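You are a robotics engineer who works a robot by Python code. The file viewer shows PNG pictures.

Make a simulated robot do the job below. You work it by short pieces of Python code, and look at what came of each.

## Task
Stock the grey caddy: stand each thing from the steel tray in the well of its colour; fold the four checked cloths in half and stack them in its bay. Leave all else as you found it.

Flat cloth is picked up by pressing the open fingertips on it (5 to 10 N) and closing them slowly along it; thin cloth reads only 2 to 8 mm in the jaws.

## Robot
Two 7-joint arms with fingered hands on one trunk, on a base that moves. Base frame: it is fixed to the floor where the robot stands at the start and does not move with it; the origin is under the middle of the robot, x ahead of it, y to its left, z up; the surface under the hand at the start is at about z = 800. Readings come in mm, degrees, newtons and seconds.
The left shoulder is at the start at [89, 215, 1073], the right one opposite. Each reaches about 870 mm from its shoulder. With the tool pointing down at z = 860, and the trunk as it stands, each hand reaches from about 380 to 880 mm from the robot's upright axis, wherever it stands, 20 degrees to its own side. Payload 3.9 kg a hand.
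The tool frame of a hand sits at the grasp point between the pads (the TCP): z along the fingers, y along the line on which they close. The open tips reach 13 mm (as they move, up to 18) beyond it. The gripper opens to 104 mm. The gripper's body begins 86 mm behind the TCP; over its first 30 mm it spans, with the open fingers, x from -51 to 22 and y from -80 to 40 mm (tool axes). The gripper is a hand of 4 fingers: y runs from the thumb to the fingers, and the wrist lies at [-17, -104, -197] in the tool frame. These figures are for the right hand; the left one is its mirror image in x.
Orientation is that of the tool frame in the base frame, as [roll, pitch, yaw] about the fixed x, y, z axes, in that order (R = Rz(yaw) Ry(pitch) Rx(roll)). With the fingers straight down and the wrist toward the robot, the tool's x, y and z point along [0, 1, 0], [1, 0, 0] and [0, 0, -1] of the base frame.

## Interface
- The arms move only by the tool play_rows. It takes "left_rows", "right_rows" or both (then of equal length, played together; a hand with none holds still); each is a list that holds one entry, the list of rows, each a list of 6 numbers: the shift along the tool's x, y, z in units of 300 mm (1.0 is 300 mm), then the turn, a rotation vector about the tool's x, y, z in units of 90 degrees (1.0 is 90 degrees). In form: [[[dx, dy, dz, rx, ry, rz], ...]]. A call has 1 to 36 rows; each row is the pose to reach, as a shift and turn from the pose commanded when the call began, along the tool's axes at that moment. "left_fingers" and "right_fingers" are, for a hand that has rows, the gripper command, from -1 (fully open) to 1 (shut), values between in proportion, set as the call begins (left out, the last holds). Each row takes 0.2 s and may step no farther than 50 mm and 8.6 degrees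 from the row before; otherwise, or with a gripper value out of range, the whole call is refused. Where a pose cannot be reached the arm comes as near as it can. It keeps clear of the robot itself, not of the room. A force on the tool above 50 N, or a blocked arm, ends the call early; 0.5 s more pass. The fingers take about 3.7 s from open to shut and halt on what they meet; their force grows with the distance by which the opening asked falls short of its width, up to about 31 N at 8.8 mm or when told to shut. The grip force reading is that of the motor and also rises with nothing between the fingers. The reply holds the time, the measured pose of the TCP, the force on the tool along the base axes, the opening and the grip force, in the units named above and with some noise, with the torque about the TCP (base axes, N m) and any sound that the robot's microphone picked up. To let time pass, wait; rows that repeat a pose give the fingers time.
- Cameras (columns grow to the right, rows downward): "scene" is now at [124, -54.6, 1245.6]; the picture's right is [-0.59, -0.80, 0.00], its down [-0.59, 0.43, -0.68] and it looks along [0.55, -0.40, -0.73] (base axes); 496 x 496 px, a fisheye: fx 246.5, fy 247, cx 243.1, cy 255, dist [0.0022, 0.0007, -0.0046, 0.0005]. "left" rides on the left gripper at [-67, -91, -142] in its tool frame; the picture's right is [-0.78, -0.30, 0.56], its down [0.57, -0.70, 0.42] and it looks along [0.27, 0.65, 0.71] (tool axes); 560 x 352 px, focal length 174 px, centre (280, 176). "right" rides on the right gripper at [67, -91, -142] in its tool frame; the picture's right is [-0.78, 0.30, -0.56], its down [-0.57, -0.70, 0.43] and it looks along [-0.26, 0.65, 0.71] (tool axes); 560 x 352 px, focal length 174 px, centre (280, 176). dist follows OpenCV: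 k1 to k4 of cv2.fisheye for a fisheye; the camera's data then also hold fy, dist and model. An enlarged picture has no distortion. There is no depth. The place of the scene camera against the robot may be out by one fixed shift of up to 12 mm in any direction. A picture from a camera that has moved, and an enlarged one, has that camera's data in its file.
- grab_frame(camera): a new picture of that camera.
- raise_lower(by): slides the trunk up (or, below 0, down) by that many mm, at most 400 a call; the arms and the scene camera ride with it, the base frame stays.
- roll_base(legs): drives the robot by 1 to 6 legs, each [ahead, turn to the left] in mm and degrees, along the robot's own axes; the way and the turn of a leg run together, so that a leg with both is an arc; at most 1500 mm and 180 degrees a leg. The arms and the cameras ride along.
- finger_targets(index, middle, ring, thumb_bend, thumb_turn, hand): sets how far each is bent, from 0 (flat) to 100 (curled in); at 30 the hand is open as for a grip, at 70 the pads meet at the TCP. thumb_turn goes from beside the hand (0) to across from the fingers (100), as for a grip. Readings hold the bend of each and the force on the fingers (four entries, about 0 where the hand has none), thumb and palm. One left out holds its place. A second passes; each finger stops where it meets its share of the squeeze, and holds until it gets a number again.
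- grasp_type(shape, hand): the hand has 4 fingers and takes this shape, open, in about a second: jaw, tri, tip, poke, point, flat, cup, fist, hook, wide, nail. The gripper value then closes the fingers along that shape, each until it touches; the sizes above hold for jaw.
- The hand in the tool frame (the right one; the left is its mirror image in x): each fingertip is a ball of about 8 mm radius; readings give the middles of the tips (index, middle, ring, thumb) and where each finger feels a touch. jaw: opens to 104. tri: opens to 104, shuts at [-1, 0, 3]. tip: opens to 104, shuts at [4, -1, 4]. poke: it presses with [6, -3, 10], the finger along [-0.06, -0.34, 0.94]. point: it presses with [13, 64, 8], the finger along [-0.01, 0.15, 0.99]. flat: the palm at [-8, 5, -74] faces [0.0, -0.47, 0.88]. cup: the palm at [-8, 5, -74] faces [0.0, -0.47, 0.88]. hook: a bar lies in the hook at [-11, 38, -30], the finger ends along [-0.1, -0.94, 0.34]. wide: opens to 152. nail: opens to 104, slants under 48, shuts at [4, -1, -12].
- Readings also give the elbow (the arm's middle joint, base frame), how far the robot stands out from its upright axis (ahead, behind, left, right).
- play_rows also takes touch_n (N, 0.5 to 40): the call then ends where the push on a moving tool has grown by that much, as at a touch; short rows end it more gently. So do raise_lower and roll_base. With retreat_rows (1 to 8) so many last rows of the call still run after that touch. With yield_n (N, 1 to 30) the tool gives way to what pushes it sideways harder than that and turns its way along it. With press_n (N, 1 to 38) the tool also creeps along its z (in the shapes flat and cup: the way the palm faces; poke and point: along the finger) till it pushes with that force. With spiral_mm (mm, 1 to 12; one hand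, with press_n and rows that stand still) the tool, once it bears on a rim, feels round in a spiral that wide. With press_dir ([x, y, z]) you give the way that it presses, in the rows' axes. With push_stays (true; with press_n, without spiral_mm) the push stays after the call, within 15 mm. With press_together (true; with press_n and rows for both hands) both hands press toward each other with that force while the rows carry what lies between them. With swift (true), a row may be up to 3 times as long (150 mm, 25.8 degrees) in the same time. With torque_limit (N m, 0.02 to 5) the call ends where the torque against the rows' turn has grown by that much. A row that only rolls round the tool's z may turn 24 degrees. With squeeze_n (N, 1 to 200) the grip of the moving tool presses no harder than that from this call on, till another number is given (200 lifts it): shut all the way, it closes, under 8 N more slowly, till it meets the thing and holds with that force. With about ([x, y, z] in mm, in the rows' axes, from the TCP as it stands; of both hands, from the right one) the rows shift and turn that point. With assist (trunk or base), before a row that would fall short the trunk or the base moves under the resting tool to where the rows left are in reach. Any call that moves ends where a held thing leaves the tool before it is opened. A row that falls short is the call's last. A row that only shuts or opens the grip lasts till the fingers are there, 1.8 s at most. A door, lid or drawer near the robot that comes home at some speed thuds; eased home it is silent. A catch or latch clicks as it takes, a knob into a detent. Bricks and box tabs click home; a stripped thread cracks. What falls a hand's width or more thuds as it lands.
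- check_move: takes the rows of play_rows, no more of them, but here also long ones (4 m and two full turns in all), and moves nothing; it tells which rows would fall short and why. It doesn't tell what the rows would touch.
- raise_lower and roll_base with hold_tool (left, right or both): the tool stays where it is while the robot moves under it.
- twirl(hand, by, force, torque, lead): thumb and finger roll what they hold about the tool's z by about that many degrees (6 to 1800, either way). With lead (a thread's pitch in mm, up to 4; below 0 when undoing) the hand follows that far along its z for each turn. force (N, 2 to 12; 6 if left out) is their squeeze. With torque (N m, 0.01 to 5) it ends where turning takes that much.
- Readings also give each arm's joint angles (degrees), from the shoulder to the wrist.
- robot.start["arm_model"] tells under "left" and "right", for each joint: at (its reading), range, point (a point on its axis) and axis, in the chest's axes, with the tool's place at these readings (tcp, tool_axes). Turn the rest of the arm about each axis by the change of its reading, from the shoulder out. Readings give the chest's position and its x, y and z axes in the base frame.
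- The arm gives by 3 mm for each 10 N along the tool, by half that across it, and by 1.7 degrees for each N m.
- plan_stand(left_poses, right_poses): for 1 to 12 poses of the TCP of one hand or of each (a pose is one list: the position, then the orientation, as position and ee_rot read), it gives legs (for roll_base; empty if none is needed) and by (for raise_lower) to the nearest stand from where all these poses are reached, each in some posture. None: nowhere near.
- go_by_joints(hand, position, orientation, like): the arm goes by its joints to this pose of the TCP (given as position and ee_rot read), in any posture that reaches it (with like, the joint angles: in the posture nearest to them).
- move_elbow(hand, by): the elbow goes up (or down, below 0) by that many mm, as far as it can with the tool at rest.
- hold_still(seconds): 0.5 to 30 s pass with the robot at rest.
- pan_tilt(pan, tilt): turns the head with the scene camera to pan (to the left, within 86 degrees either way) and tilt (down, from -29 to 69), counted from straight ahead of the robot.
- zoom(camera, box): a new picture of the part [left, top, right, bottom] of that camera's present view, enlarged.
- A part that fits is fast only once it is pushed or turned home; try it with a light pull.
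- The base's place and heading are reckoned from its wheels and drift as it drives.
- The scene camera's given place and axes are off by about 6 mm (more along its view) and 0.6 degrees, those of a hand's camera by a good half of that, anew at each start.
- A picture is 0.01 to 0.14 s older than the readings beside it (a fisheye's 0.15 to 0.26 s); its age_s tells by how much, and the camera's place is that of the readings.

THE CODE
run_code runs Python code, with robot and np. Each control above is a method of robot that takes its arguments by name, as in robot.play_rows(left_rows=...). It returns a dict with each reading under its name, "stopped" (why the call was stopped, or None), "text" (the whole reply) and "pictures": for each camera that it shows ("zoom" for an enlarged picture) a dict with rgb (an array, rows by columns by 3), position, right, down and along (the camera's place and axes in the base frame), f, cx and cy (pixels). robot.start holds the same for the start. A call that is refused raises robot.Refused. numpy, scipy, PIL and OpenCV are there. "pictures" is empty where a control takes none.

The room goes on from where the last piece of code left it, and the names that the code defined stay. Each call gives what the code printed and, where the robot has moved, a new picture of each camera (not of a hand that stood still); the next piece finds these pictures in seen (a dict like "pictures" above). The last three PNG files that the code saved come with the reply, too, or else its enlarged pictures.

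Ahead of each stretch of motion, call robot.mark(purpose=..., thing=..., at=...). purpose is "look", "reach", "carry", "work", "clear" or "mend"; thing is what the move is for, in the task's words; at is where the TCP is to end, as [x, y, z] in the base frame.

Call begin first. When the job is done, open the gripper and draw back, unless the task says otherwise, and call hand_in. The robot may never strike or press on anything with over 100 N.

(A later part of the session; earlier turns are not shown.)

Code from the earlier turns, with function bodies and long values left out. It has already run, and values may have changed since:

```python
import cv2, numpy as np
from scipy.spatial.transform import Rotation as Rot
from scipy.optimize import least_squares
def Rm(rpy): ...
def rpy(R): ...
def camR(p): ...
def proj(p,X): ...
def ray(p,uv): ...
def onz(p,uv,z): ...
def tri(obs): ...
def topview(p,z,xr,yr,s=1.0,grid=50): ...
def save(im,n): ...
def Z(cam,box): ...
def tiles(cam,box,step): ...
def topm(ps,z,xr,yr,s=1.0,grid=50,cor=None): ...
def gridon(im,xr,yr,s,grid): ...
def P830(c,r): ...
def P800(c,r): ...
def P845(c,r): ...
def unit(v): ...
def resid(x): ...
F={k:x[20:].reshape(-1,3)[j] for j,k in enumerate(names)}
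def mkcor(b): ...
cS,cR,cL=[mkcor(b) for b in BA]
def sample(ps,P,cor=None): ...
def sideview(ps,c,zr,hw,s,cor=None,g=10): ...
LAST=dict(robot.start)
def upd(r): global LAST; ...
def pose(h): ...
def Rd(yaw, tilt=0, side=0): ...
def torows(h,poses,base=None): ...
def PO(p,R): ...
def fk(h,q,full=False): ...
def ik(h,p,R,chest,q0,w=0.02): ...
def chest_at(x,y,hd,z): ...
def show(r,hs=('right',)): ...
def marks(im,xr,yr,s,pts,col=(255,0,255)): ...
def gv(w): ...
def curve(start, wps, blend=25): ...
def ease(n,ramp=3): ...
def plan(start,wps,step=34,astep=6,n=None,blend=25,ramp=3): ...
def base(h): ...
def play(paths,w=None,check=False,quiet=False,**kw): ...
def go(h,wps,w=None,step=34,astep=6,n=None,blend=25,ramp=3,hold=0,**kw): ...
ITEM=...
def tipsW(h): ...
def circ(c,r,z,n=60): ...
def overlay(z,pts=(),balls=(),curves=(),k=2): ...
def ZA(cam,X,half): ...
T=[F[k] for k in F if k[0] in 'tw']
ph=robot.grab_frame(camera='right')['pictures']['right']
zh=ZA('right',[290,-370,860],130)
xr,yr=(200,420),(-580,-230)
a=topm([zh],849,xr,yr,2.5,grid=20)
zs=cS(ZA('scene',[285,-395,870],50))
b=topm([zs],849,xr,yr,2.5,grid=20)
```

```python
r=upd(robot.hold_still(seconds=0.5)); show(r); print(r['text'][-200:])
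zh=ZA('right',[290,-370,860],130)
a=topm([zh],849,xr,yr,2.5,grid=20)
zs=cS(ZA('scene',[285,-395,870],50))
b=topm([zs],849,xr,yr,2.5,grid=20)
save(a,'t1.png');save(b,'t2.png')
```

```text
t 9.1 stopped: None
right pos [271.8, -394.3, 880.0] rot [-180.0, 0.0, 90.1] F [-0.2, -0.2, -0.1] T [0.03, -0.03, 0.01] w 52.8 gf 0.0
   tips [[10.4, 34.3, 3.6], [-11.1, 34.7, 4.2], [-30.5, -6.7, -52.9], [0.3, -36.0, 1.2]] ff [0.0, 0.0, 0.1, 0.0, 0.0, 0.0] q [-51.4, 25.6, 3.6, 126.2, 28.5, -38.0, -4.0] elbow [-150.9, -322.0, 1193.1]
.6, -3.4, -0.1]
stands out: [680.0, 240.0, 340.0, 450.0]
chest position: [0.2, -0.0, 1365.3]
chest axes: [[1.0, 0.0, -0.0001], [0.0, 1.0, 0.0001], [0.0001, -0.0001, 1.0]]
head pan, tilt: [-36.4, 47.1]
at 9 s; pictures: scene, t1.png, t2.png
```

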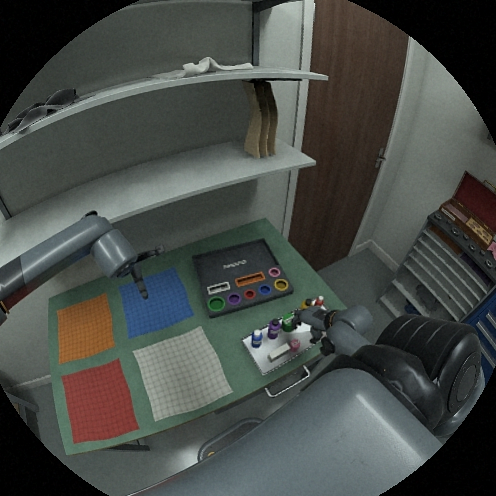

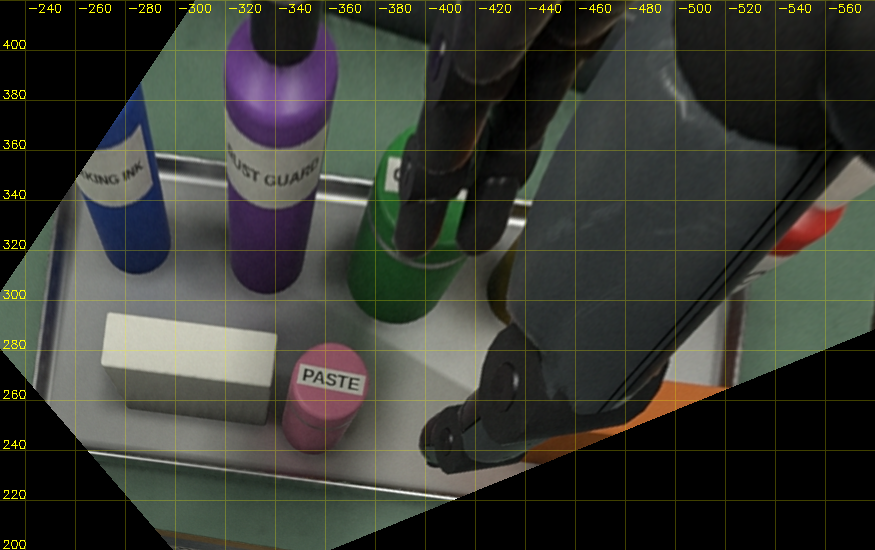

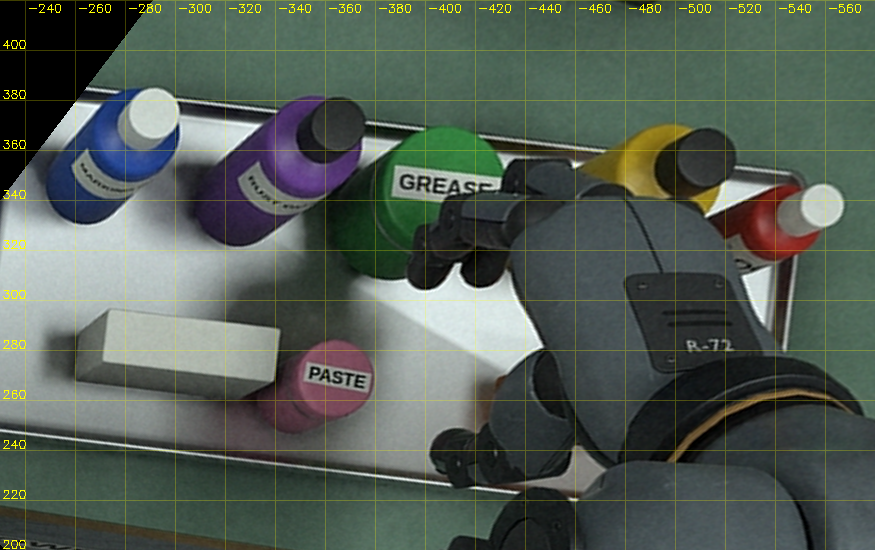

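```python
robot.mark(purpose='reach',thing='pink tin',at=[268,-361,844])
r=go('right',[([268.5,-361,870],Rd(-12)),([268.5,-361,844],Rd(-12))],step=16,astep=4,blend=10)
zh=ZA('right',[268,-361,840],70); save(overlay(zh,[],tipsW('right'),[circ([268.7,-364.3],15,849)]),'t1.png')
zs=cS(ZA('scene',[275,-365,860],42))
save(overlay(zs,[],tipsW('right'),[circ([268.7,-364.3],15,849)]),'t2.png')
```

```text
t 11.2 stopped: None
right pos [268.6, -360.8, 844.3] rot [180.0, -0.3, 78.1] F [-0.3, -0.1, 0.0] T [0.02, -0.04, 0.01] w 52.8 gf 0.1
   tips [[10.4, 34.3, 3.6], [-11.1, 34.7, 4.2], [-30.5, -6.7, -52.9], [0.3, -36.0, 1.2]] ff [0.0, 0.0, 0.0, 0.0, 0.0, 0.0] q [-50.0, 13.0, -3.2, 121.1, 5.9, -35.2, 11.0] elbow [-146.9, -259.9, 1167.0]
at 11 s; pictures: scene, right, t1.png, t2.png
```

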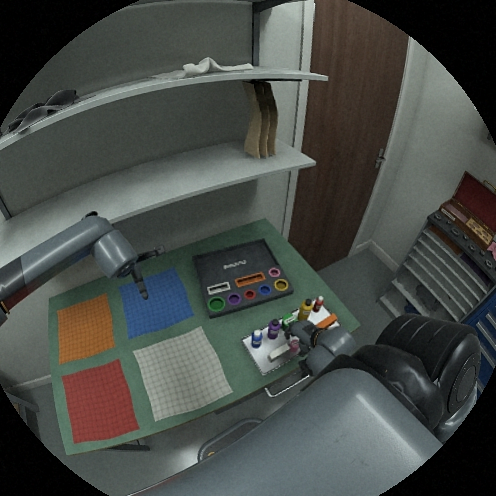

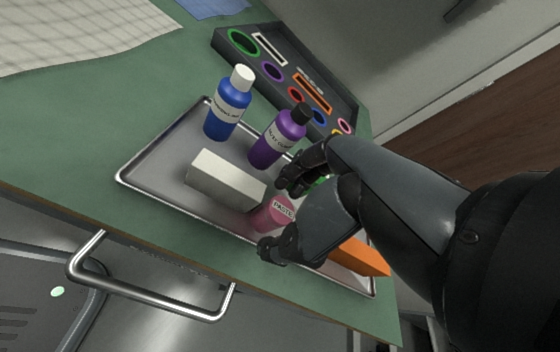

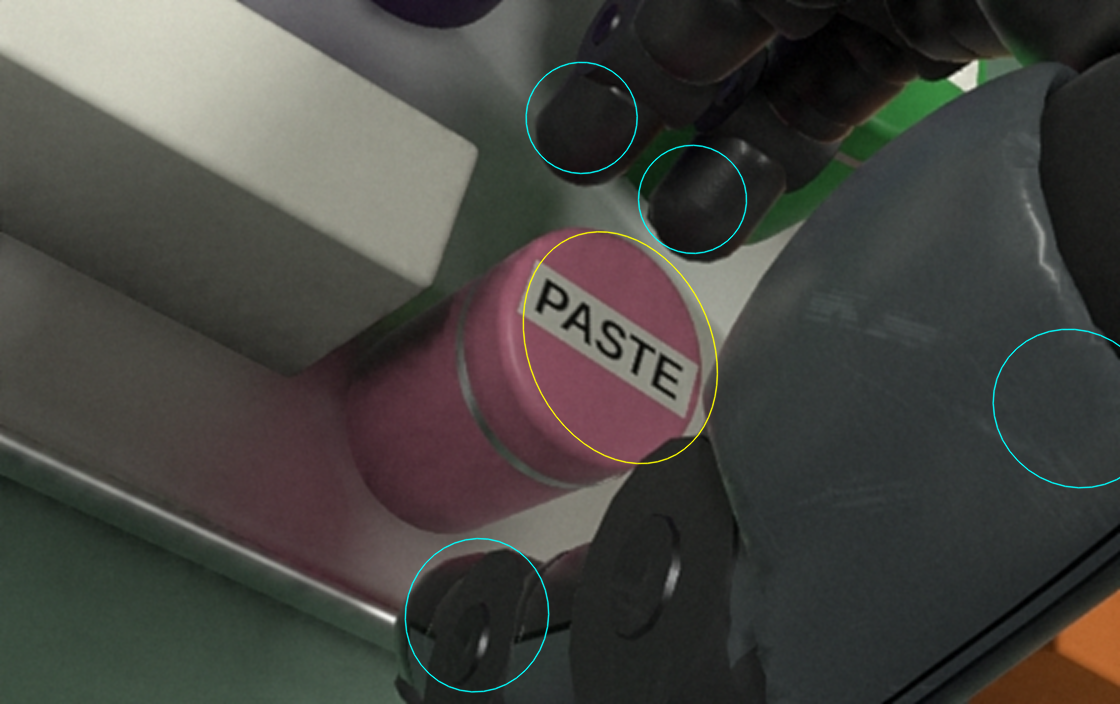

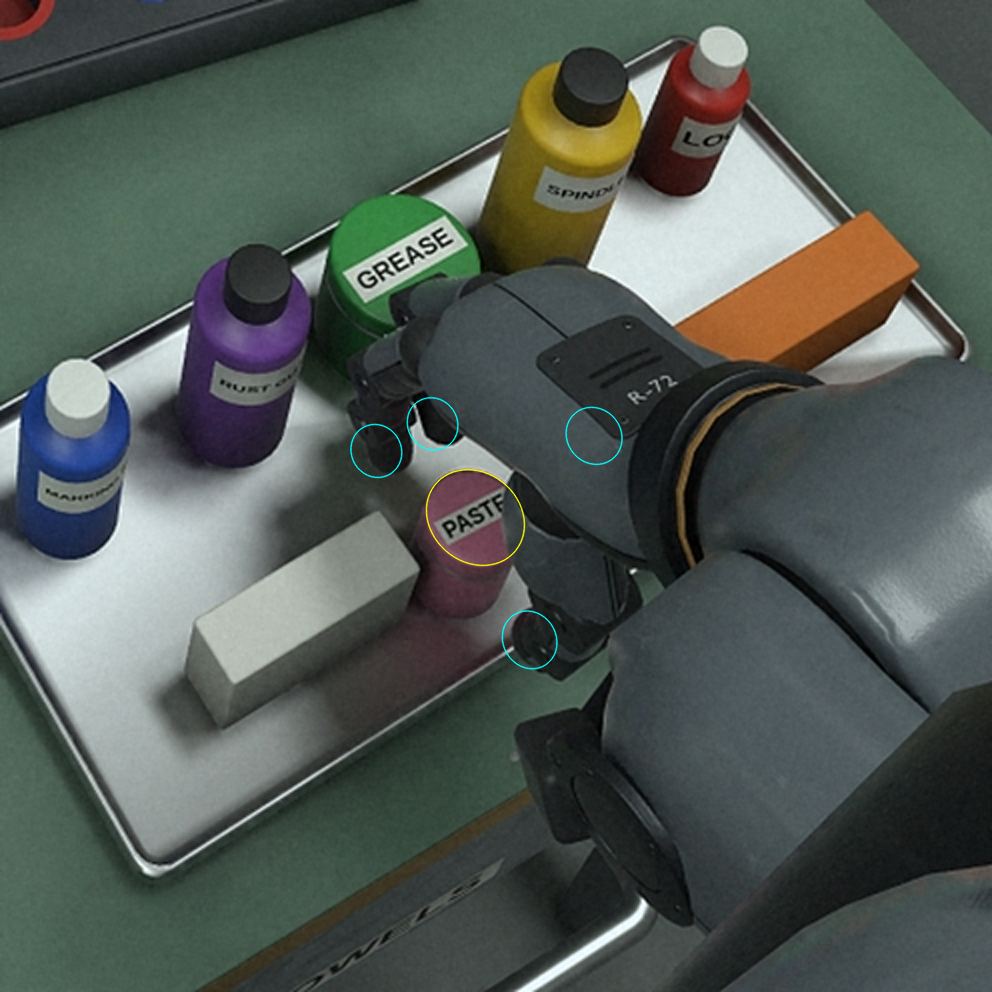

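```python
def grip(h,w=0,n=1,**kw):
    return play({h:[base(h)]*n},w,**kw)
r=grip('right',0,squeeze_n=14)
zh=ZA('right',[268,-361,840],70); save(overlay(zh,[],tipsW('right'),[]),'t1.png')
```

```text
t 13.1 stopped: None
right pos [268.2, -361.0, 844.1] rot [180.0, -0.2, 78.1] F [-0.2, -0.1, 0.0] T [0.02, -0.03, 0.01] w 20.8 gf 9.9
   tips [[8.4, 18.1, 5.3], [-11.0, 17.0, 4.1], [-29.0, -6.6, -57.5], [-1.0, -22.0, 4.2]] ff [6.0, 4.4, 0.0, 0.0, 10.3, 0.0] q [-50.0, 13.0, -3.2, 121.0, 6.0, -35.2, 11.0] elbow [-146.9, -260.1, 1168.0]
at 13 s; pictures: scene, right, t1.png
```

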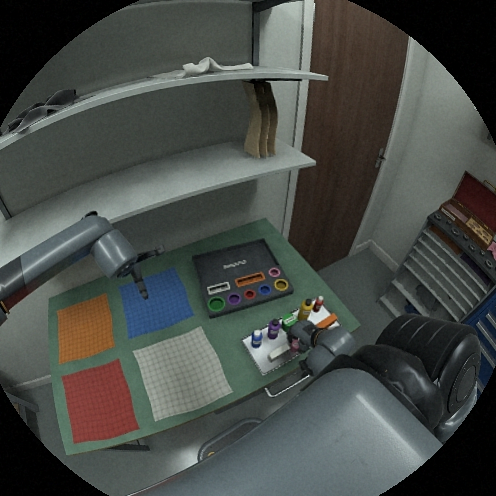

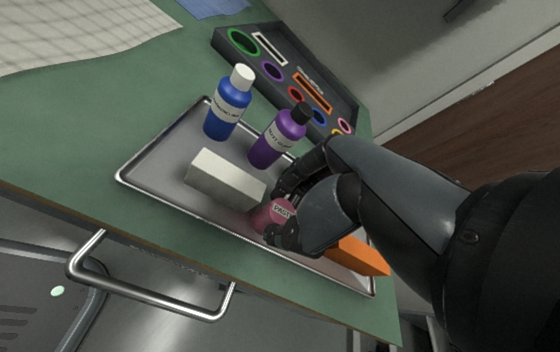

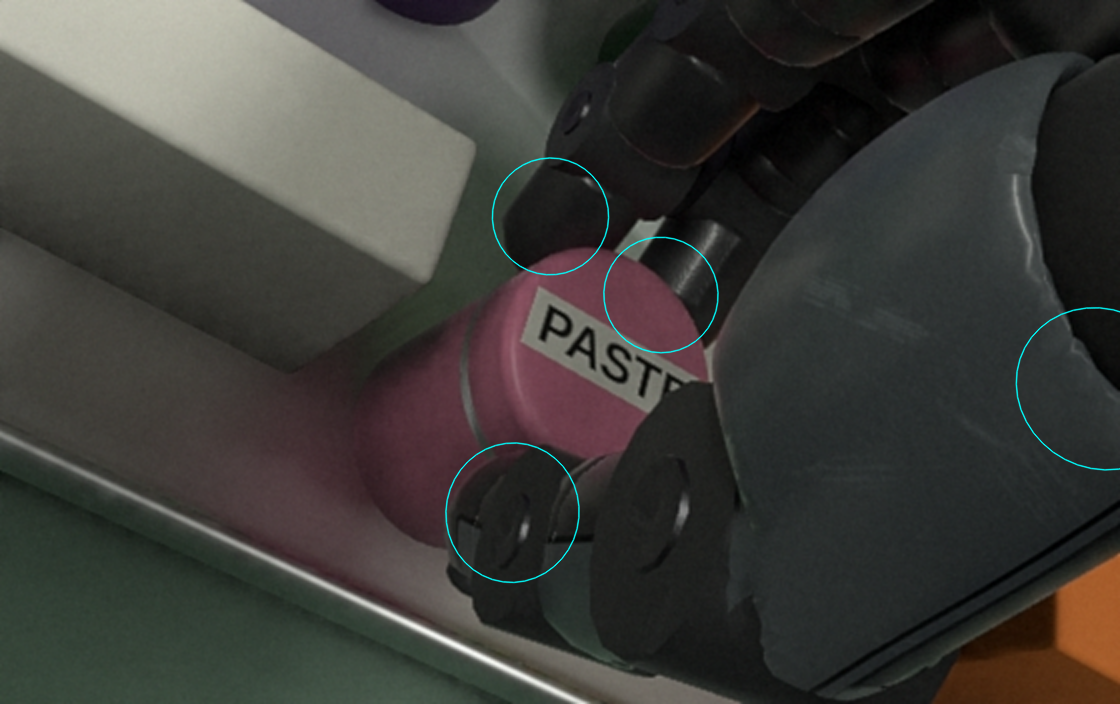

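```python
def heldc(h='right'):
    t=np.array(LAST[h+'_fingertips'])[[0,1,3],:2]
    A=2*(t[1:]-t[0]); b=(t[1:]**2).sum(1)-(t[0]**2).sum(); c=np.linalg.solve(A,b); return c,np.linalg.norm(t[0]-c)
print(heldc())
robot.mark(purpose='carry',thing='pink tin',at=[543,-511,846])
r=go('right',[([269,-365,928],Rd(-12),35),([345,-403,928],Rd(-14)),([440,-440,925],Rd(-16)),([543.5,-510.5,905],Rd(-17),20),([543.5,-510.5,880],Rd(-17))],blend=40)
print(heldc())
def wellview(name,zb,half=60):
    it=ITEM[name]; w=it['well']
    zh=ZA('right',[w[0],w[1],845],half); zs=cS(ZA('scene',[w[0],w[1],845],42))
    return zh,zs
zh,zs=wellview('pink',838)
p,R=pose('right'); c=p+R@np.r_[heldc()[0],0]
cv=[circ(c,15,p[2]-42),circ(c,15,p[2]+5),circ(ITEM['pink']['well'],21.8,830.8)]
save(overlay(zh,[],[],cv),'t1.png');save(overlay(zs,[],[],cv),'t2.png')
```

```text
(array([-0.25, -1.02]), np.float64(20.98870180425884))
t 16.6 stopped: None
right pos [543.2, -510.5, 880.1] rot [-179.9, 0.1, 73.0] F [-0.1, -0.3, -0.3] T [0.04, -0.01, 0.03] w 19.2 gf 9.8
   tips [[7.7, 17.1, 4.8], [-11.0, 17.0, 4.1], [-30.4, -4.0, -65.2], [-1.0, -22.0, 4.2]] ff [6.6, 4.1, 0.0, 0.0, 10.3, 0.1] q [2.6, 31.6, 3.3, 79.5, 23.9, -49.0, 12.5] elbow [114.0, -375.2, 1122.0]
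(array([-1.55, -1.36]), np.float64(20.647995077004012))
at 17 s; pictures: scene, right, t1.png, t2.png
```

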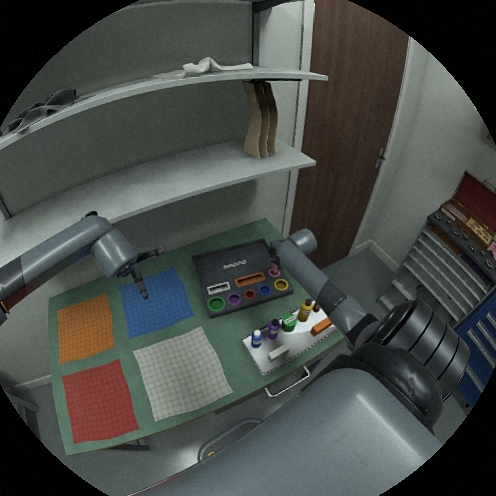

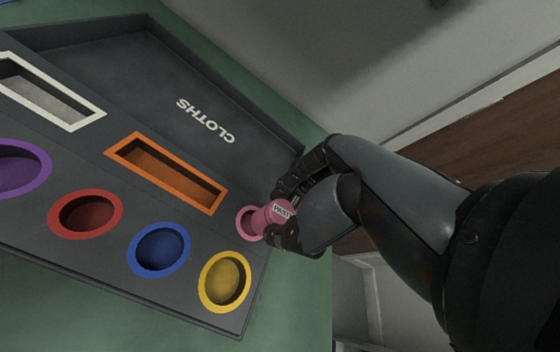

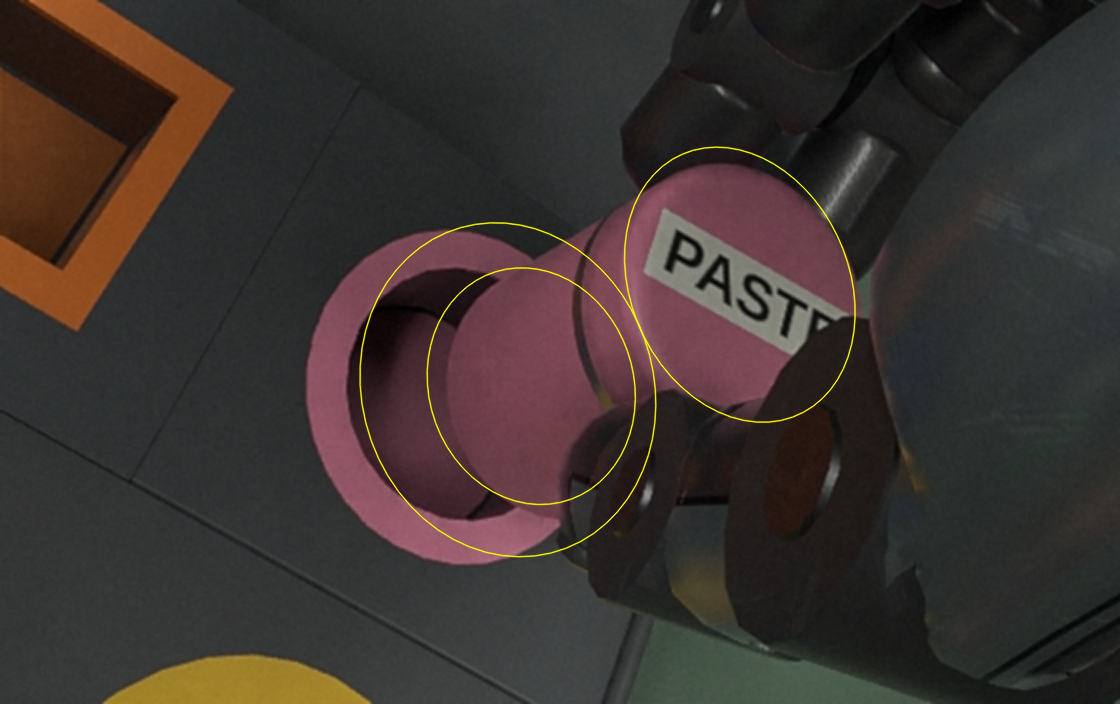

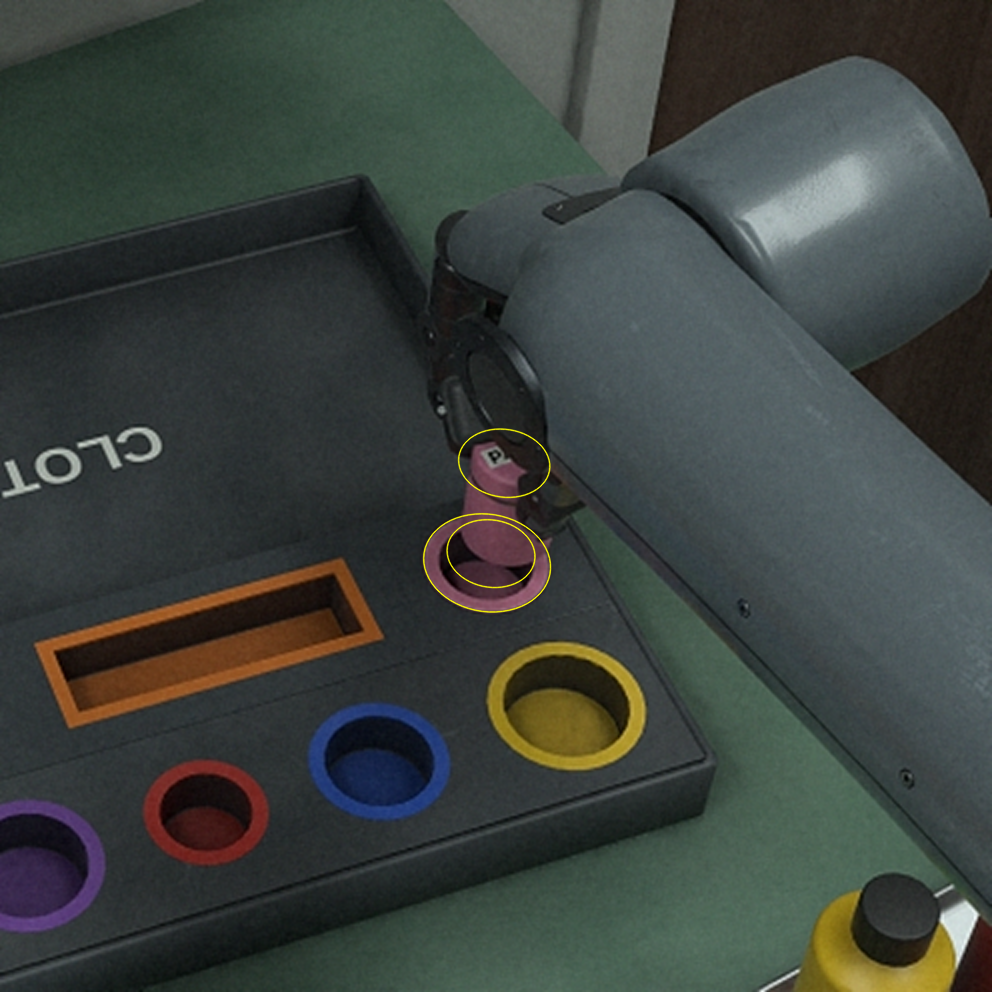

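```python
from scipy.ndimage import map_coordinates, gaussian_filter
RO=dict(wg=30.9,wp=24.5,wr=20.1,wb=23.1,wy=26.2,wk=21.8); ZR=830.8
def caddy_pts(skip=()):
    P=[];N=[]
    for k,r in RO.items():
        if k in skip: continue
        a=np.linspace(0,2*np.pi,40,endpoint=False); n=np.stack([np.cos(a),np.sin(a),0*a],1)
        P+=list(np.r_[F[k][:2],ZR]+r*n); N+=list(n)
    for k in ('ww','wo'):
        if k in skip: continue
        C=[np.r_[F[k+str(i)][:2],ZR] for i in (1,2,3,4)]; m=np.mean(C,0)
        for i in range(4):
            a,b=C[i],C[(i+1)%4]; n=unit(np.cross(b-a,[0,0,1.])); n*=np.sign(n@(a-m))
            for t in np.linspace(.1,.9,int(np.linalg.norm(b-a)/5)): P.append(a+(b-a)*t); N.append(n)
    return np.array(P),np.array(N)
def feat(rgb): 
    f=gaussian_filter(rgb.astype(float),(1,1,0)); return f.max(2)*1.0+0.7*(f.max(2)-f.min(2))
def edges(z,im,P,N,rng,thr=3.0):
    u=proj(z,P); T=np.cross(N,[0,0,1.]); t=proj(z,P+0.1*T)-u; t/=np.linalg.norm(t,axis=1)[:,None]+1e-12
    n=np.stack([t[:,1],-t[:,0]],1); n*=np.sign(((proj(z,P+0.1*N)-u)*n).sum(1))[:,None]
    s=np.arange(-rng,rng+.01,.25); U=u[:,None]+n[:,None]*s[None,:,None]; h,w=im.shape
    v=map_coordinates(im,[U[...,1]-.5,U[...,0]-.5],order=1,mode='nearest'); g=-np.gradient(v,.25,axis=1)
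    j=g.argmax(1); ok=(g.max(1)>thr)&(j>0)&(j<len(s)-1)&(u[:,0]>rng)&(u[:,0]<w-rng)&(u[:,1]>rng)&(u[:,1]<h-rng)
    return U[np.arange(len(P)),j],n,ok
def register(zs_,skip=(),b0=None,rngs=(22,10,4,2.5),sp=6,sr=0.6):
    P,N=caddy_pts(skip); b=np.zeros(6) if b0 is None else np.array(b0,float); ims=[feat(z['rgb']) for z in zs_]
    for rng in rngs:
        E=[edges(mkcor(b)(z),im,P,N,rng) for z,im in zip(zs_,ims)]
        def f(b): return np.concatenate([((proj(mkcor(b)(z),P[ok])-U[ok])*n[ok]).sum(1) for z,(U,n,ok) in zip(zs_,E)]+[b[:3]/sp,b[3:]/sr])
        s=least_squares(f,b,loss='cauchy',f_scale=max(0.5,rng/6)); b=s.x
    print('reg',b,'n',len(s.fun),'med',np.median(np.abs(s.fun)).round(2)); return b
zw=Z('right',[0,90,300,330]); zw2=Z('right',[100,120,290,320])
bH=register([zw,zw2]); bS=register([zs],rngs=(4,2),sp=1,sr=0.1)
P,N=caddy_pts(); save(overlay(mkcor(bH)(zw),P[::2]),'t1.png')
save(overlay(zh),'t2.png'); save(overlay(zs,k=3)[1000:2000,1000:2000] if False else overlay(zs,k=5)[1000:1650,950:1600],'t3.png')
```

```text
reg [ 2.12 -5.77  2.57 -0.03  0.06  0.  ] n 482 med 0.24
reg [-1.34  1.06  2.53 -0.02  0.02  0.04] n 242 med 0.24
at 17 s; pictures: t1.png, t2.png, t3.png
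```

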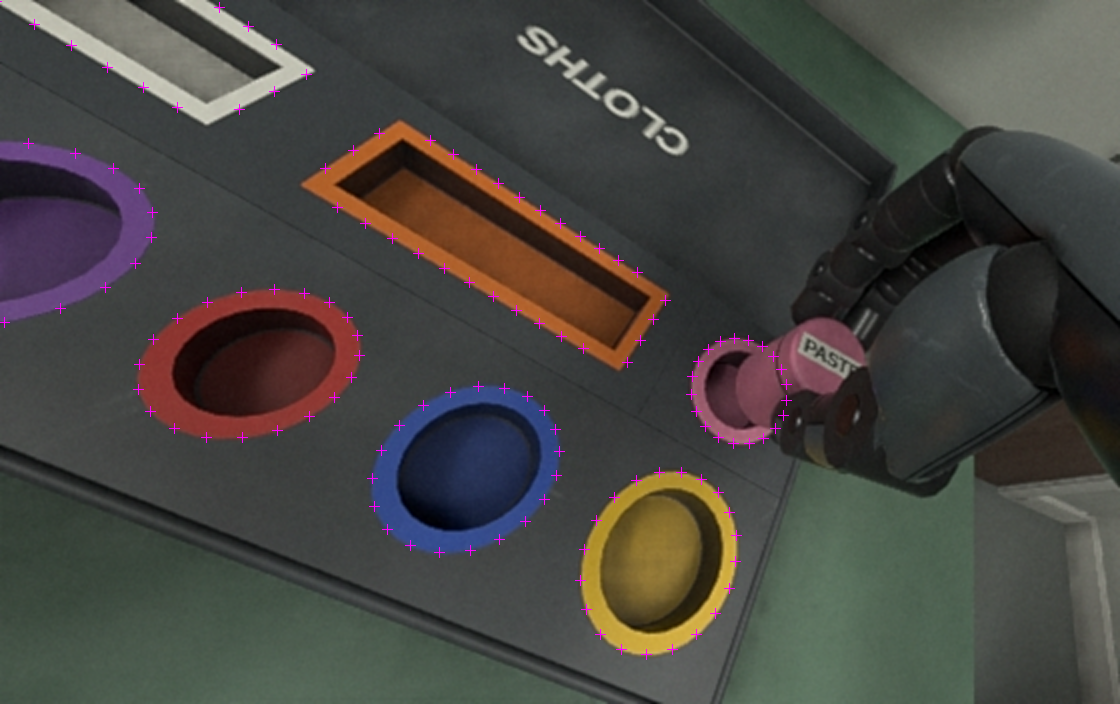

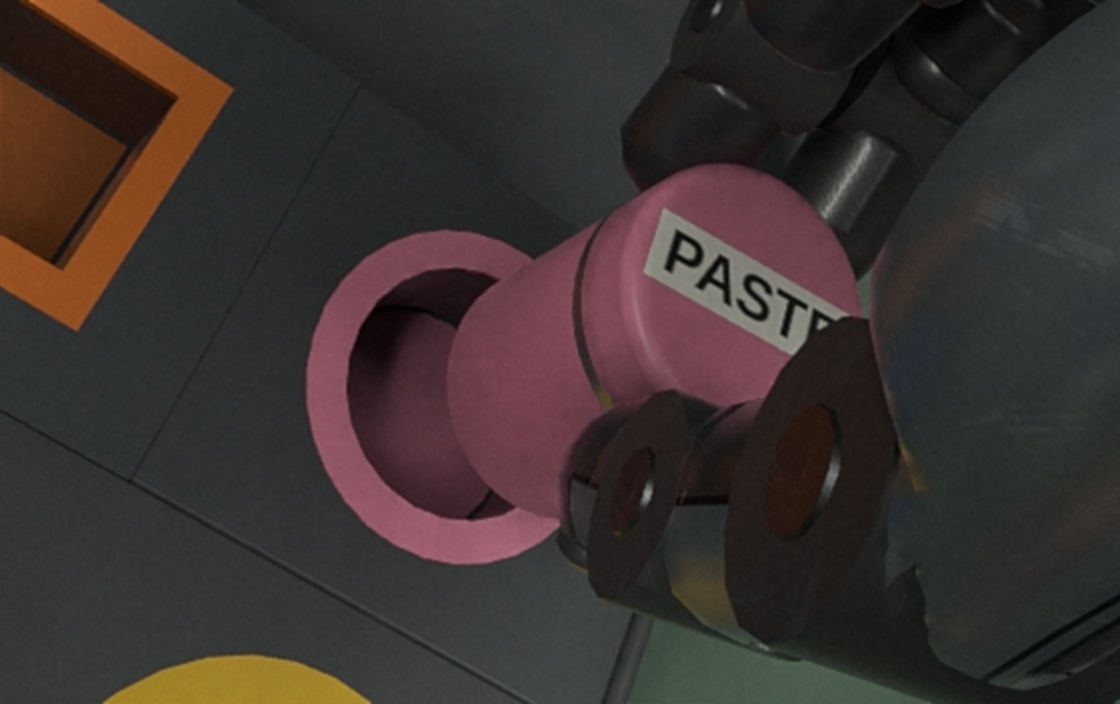

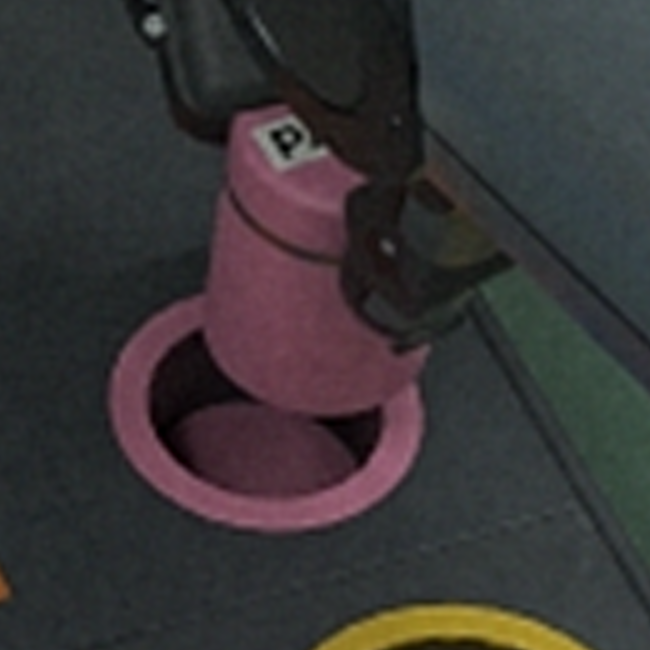

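```python
from scipy.spatial import ConvexHull
def cylpts(x,r,h,bev=1.2):
    R=Rot.from_rotvec(np.radians([x[3],x[4],0])).as_matrix()
    L=np.vstack([circ([0,0],r-bev,0,90),circ([0,0],r-.3*bev,.3*bev,90),circ([0,0],r,bev,90),circ([0,0],r,h-bev,90),circ([0,0],r-bev,h,90)])
    return L@R.T+x[:3]
def hulld(U,pts):
    e=ConvexHull(U).equations; return (pts@e[:,:2].T+e[:,2]).max(1)
def fitcyl(views,x0,r,h,sz=1.5,sr=0.2,st=5):
    def f(x):
        P=cylpts(x,x[5],h); o=[]
        for z,pts in views:
            sc=np.linalg.norm(x[:3]-z['position'])/z['f']; o+=list(hulld(proj(z,P),np.array(pts,float))*sc/0.2)
        return np.r_[o,(x[2]-x0[2])/sz,x[3]/st,x[4]/st,(x[5]-r)/sr]
    s=least_squares(f,np.r_[x0,0,0,r],diff_step=None,loss='soft_l1'); print('cyl',s.x,'rms',np.sqrt(np.mean(s.fun**2)).round(2)); return s.x
hp=np.array([(447,380),(452,345),(462,318),(458,440),(480,478),(510,503),(545,518),(500,281),(550,249),(600,217),(680,173),(720,163),(770,173),(820,215),(850,265),(860,305)])/2
sp=(np.array([(205,335),(225,372),(270,403),(330,416),(380,406),(415,378),(428,352),(207,290),(215,240),(224,190)])+[950,1000])/5
zh2,zs2=mkcor(bH)(zh),mkcor(bS)(zs)
x=fitcyl([(zh2,hp),(zs2,sp)],[545,-516,840],15,47)
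x=fitcyl([(zh2,hp),(zs2,sp)],[545,-516,840],15,47,sz=10,sr=2)
print(ITEM['pink']['well'])
```

```text
cyl [ 541.54 -518.33  845.34   -4.31   -3.28   15.32] rms 1.29
cyl [ 541.45 -518.25  845.79   -4.69   -3.65   15.38] rms 1.06
[ 543.37 -512.38]
at 17 s; pictures: none, as the robot has not moved
```

```python
def aligned(h,foot,tilt,target,k=1.0):
    # tool pose that brings the held thing's foot to target, with its lean (rotation vector, deg) taken out
    p,R=base(h); Q=Rot.from_rotvec(-k*np.radians(tilt)).as_matrix()
    return np.array(target,float)+Q@(p-np.array(foot)),Q@R
foot=np.array([541.7,-518.5,845.]); w=ITEM['pink']['well']
p1,R1=aligned('right',foot,[-4.3,-3.3,0],[w[0],w[1],838],0.75)
print(p1,rpy(R1))
r=go('right',[(p1,R1),(p1-[0,0,38],R1)],step=6,astep=2,blend=3,ramp=1.5,touch_n=4)
zh,zs=wellview('pink',0); save(overlay(zh),'t1.png'); save(overlay(zs,k=5)[900:1650,900:1650],'t2.png')
```

```text
[ 546.69 -506.35  873.28] [-176.69   -2.36   72.93]
t 18.9 stopped: stopped in row 9 (right hand): the force on the tool changed by as much as was asked; the commanded pose now lies on the row's line, as far along as the tool got
right pos [547.0, -506.5, 848.7] rot [-176.8, -2.3, 73.0] F [0.6, 0.1, 0.8] T [-0.02, 0.03, 0.01] w 19.2 gf 11.5
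   tips [[7.7, 17.1, 4.8], [-11.0, 17.0, 4.1], [-30.4, -4.0, -65.2], [0.0, -22.0, 2.2]] ff [7.8, 4.2, 0.1, 0.0, 11.3, 0.1] q [6.6, 31.2, 1.9, 71.2, 28.1, -47.3, 9.7] elbow [134.0, -372.0, 1124.1]
at 19 s; pictures: scene, right, t1.png, t2.png
```

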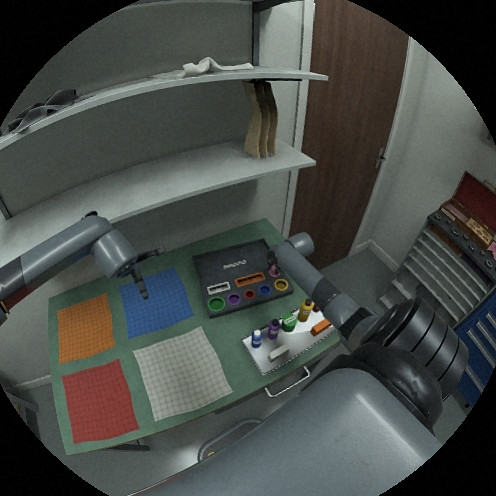

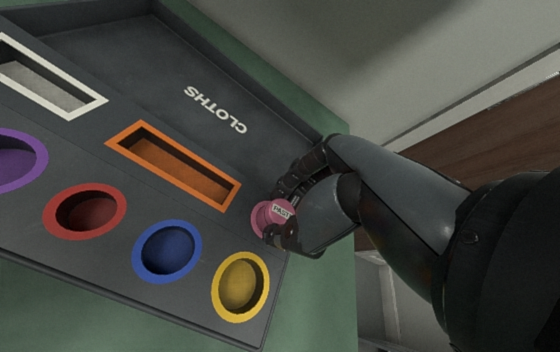

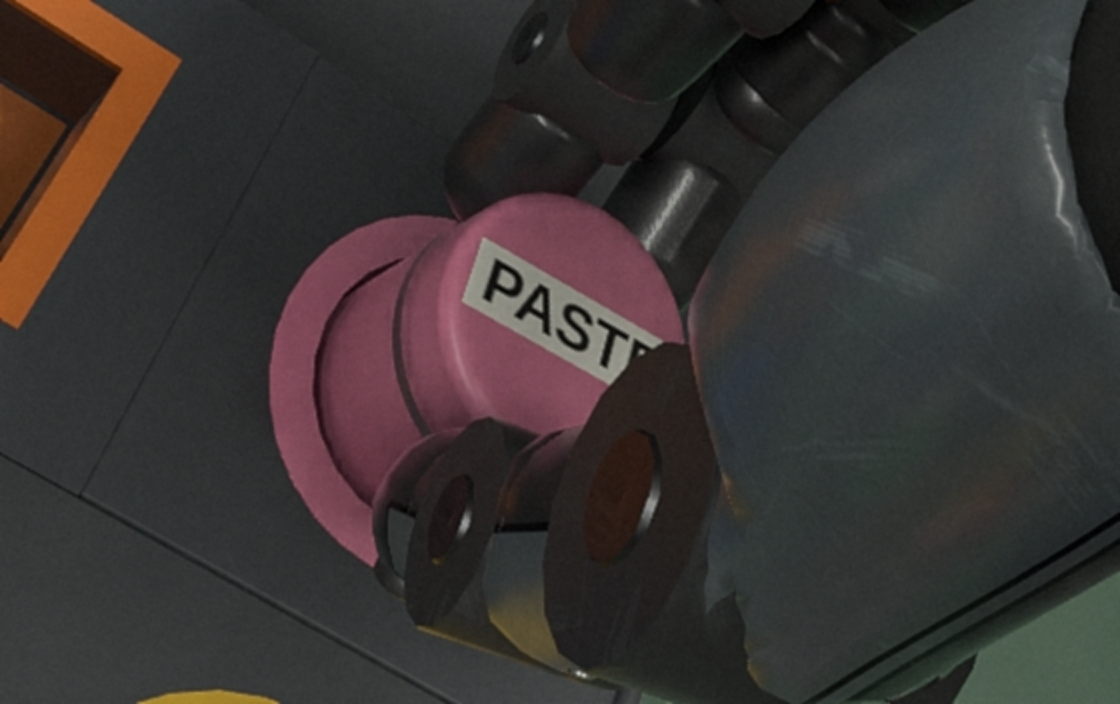

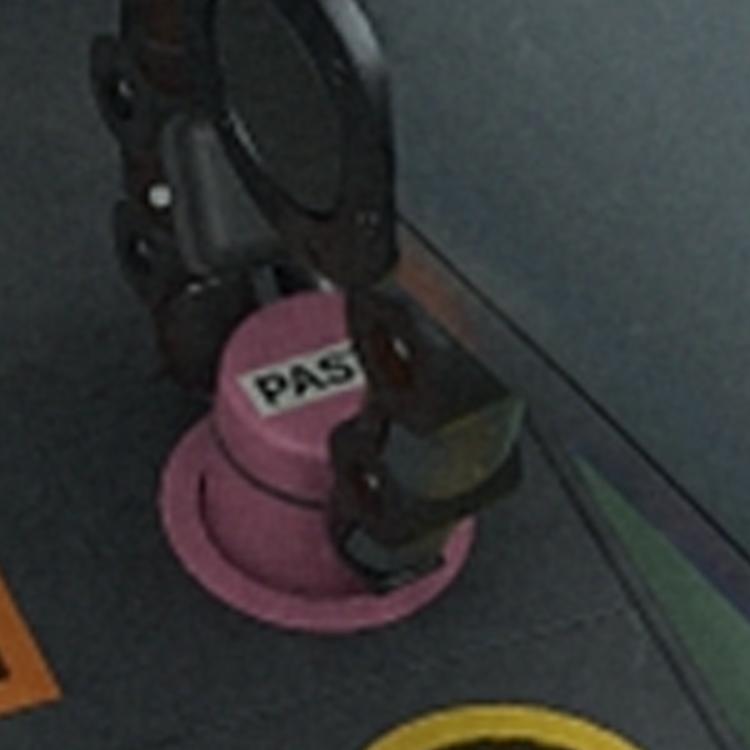

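```python
robot.mark(purpose='clear',thing='pink tin',at=[547,-506,890])
r=grip('right',50)
robot.mark(purpose='reach',thing='yellow bottle',at=[338,-468,883])
p,R=base('right')
r=go('right',[(p+[0,0,70],Rd(-15),40),([365,-472,955],Rd(-8),25),([338.2,-468,950],Rd(-7),12),([338.2,-468,932],Rd(-7))],w=62)
def look(name,half=70):
    it=ITEM[name]; X=np.r_[it['c'],it['top']]
    zh=ZA('right',X-[0,0,15],half); zs=cS(ZA('scene',X,42)); return zh,zs
zh,zs=look('yellow')
save(overlay(zh,[],tipsW('right'),[circ(ITEM['yellow']['c'],11,915)]),'t1.png'); save(overlay(zs,[],tipsW('right'),[circ(ITEM['yellow']['c'],11,915),circ(ITEM['yellow']['c'],19.5,803)]),'t2.png')
```

```text
t 20.6 stopped: None
right pos [546.3, -506.2, 848.5] rot [-176.8, -2.3, 73.0] F [0.4, -0.1, 0.0] T [0.01, 0.04, 0.01] w 50.4 gf 0.1
   tips [[10.4, 32.9, 3.6], [-11.3, 33.0, 3.7], [-29.9, -6.7, -53.8], [0.0, -34.0, 3.2]] ff [0.0, 0.0, 0.0, 0.0, 0.0, 0.1] q [6.4, 31.2, 1.9, 71.4, 28.0, -47.4, 9.8] elbow [132.8, -371.9, 1124.0]
t 23.5 stopped: None
right pos [337.5, -468.2, 932.3] rot [-179.9, 0.2, 82.8] F [-0.1, 0.0, -0.1] T [-0.01, -0.02, 0.01] w 63.2 gf 0.1
   tips [[9.5, 39.0, 4.0], [-11.0, 38.4, 4.3], [-29.9, -6.7, -53.8], [0.2, -39.8, 3.6]] ff [0.0, 0.0, 0.0, 0.0, 0.0, 0.0] q [-39.1, 29.5, 14.3, 122.9, 34.4, -50.9, 1.7] elbow [-98.2, -357.1, 1165.0]
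at 24 s; pictures: scene, right, t1.png, t2.png
```

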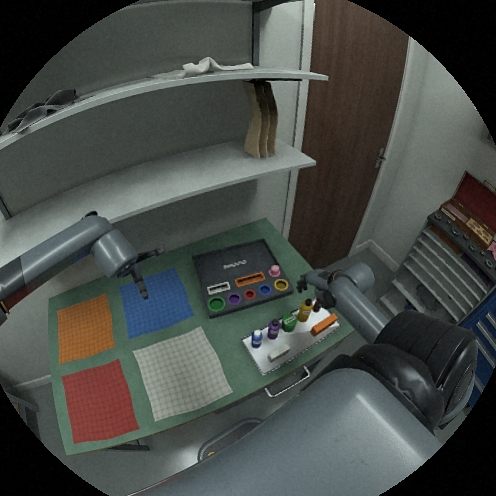

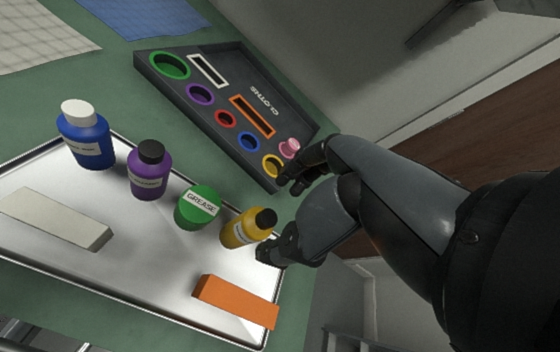

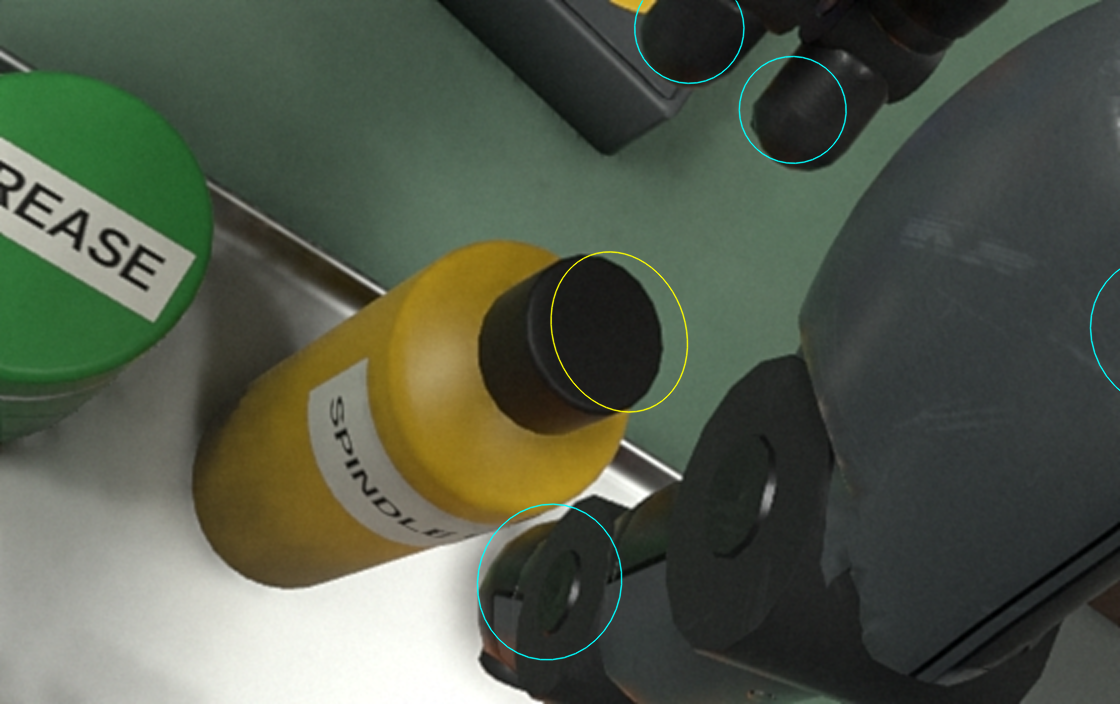

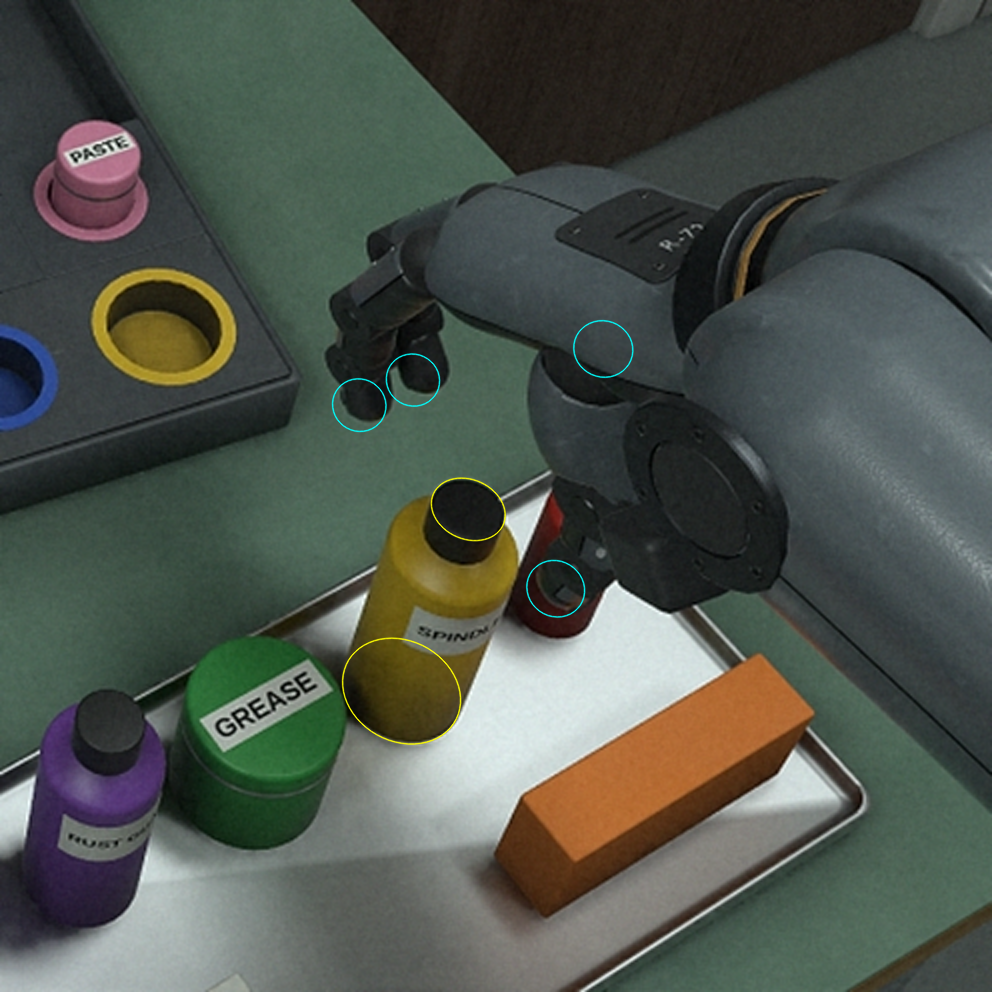

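```python
zw=Z('right',[130,40,310,190]); b=register([zw],skip=('wk',),sr=0.15)
c=onz(mkcor(b)(zh),(595/2,333/2),915); print('true',c)
def aim(zh,px,ztop,yaw,dz=3.0):
    c=onz(zh,px,ztop+dz); R=Rd(yaw); t=c-R@np.array([-1.0,-4.5,0]); print('aim',c,t); return t[:2]
t=aim(zh,(595/2,333/2),915,-7,dz=-b[2])
```

```text
reg [ 1.79 -2.5   1.91 -0.23  0.11  0.19] n 300 med 0.23
true [ 336.68 -471.43  915.  ]
aim [ 334.85 -468.49  913.09] [ 339.43 -468.04  913.09]
at 24 s; pictures: 138_zoom.png
```

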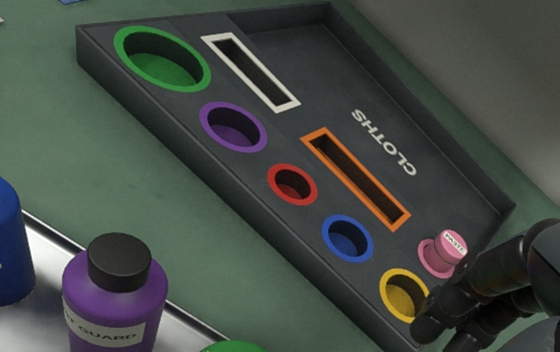

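```python
r=go('right',[([338.6,-468,879],Rd(-7))],step=20,ramp=2)
zh0=ZA('right',[338,-470,860],75)
r=grip('right',0,squeeze_n=16); print(heldc())
zh=ZA('right',[338,-470,860],75)
save(np.vstack([overlay(zh0,k=1),overlay(zh,k=1)]),'t1.png')
```

```text
t 25.0 stopped: None
right pos [337.5, -467.7, 879.7] rot [-179.9, 0.2, 82.8] F [-0.1, -0.1, -0.1] T [0.01, -0.02, -0.01] w 63.2 gf 0.0
   tips [[9.5, 39.0, 4.0], [-11.0, 38.4, 4.3], [-29.9, -6.7, -53.8], [0.2, -39.8, 3.6]] ff [0.0, 0.0, 0.0, 0.0, 0.0, 0.0] q [-36.5, 27.3, 10.3, 114.6, 32.2, -44.6, -1.0] elbow [-87.1, -348.0, 1152.0]
t 27.1 stopped: None
right pos [337.8, -467.7, 879.2] rot [-179.9, 0.2, 82.8] F [-0.1, -0.1, -0.1] T [0.02, -0.04, 0.0] w 31.2 gf 11.2
   tips [[8.8, 22.1, 3.2], [-11.1, 19.5, 4.0], [-29.7, -6.8, -59.9], [0.5, -28.1, 2.3]] ff [6.2, 4.9, 0.0, 0.0, 10.7, 0.0] q [-36.5, 27.3, 10.3, 114.4, 32.2, -44.6, -1.0] elbow [-87.1, -348.0, 1152.0]
(array([ 1.9 , -2.55]), np.float64(25.592985644135766))
at 27 s; pictures: scene, right, t1.png
```

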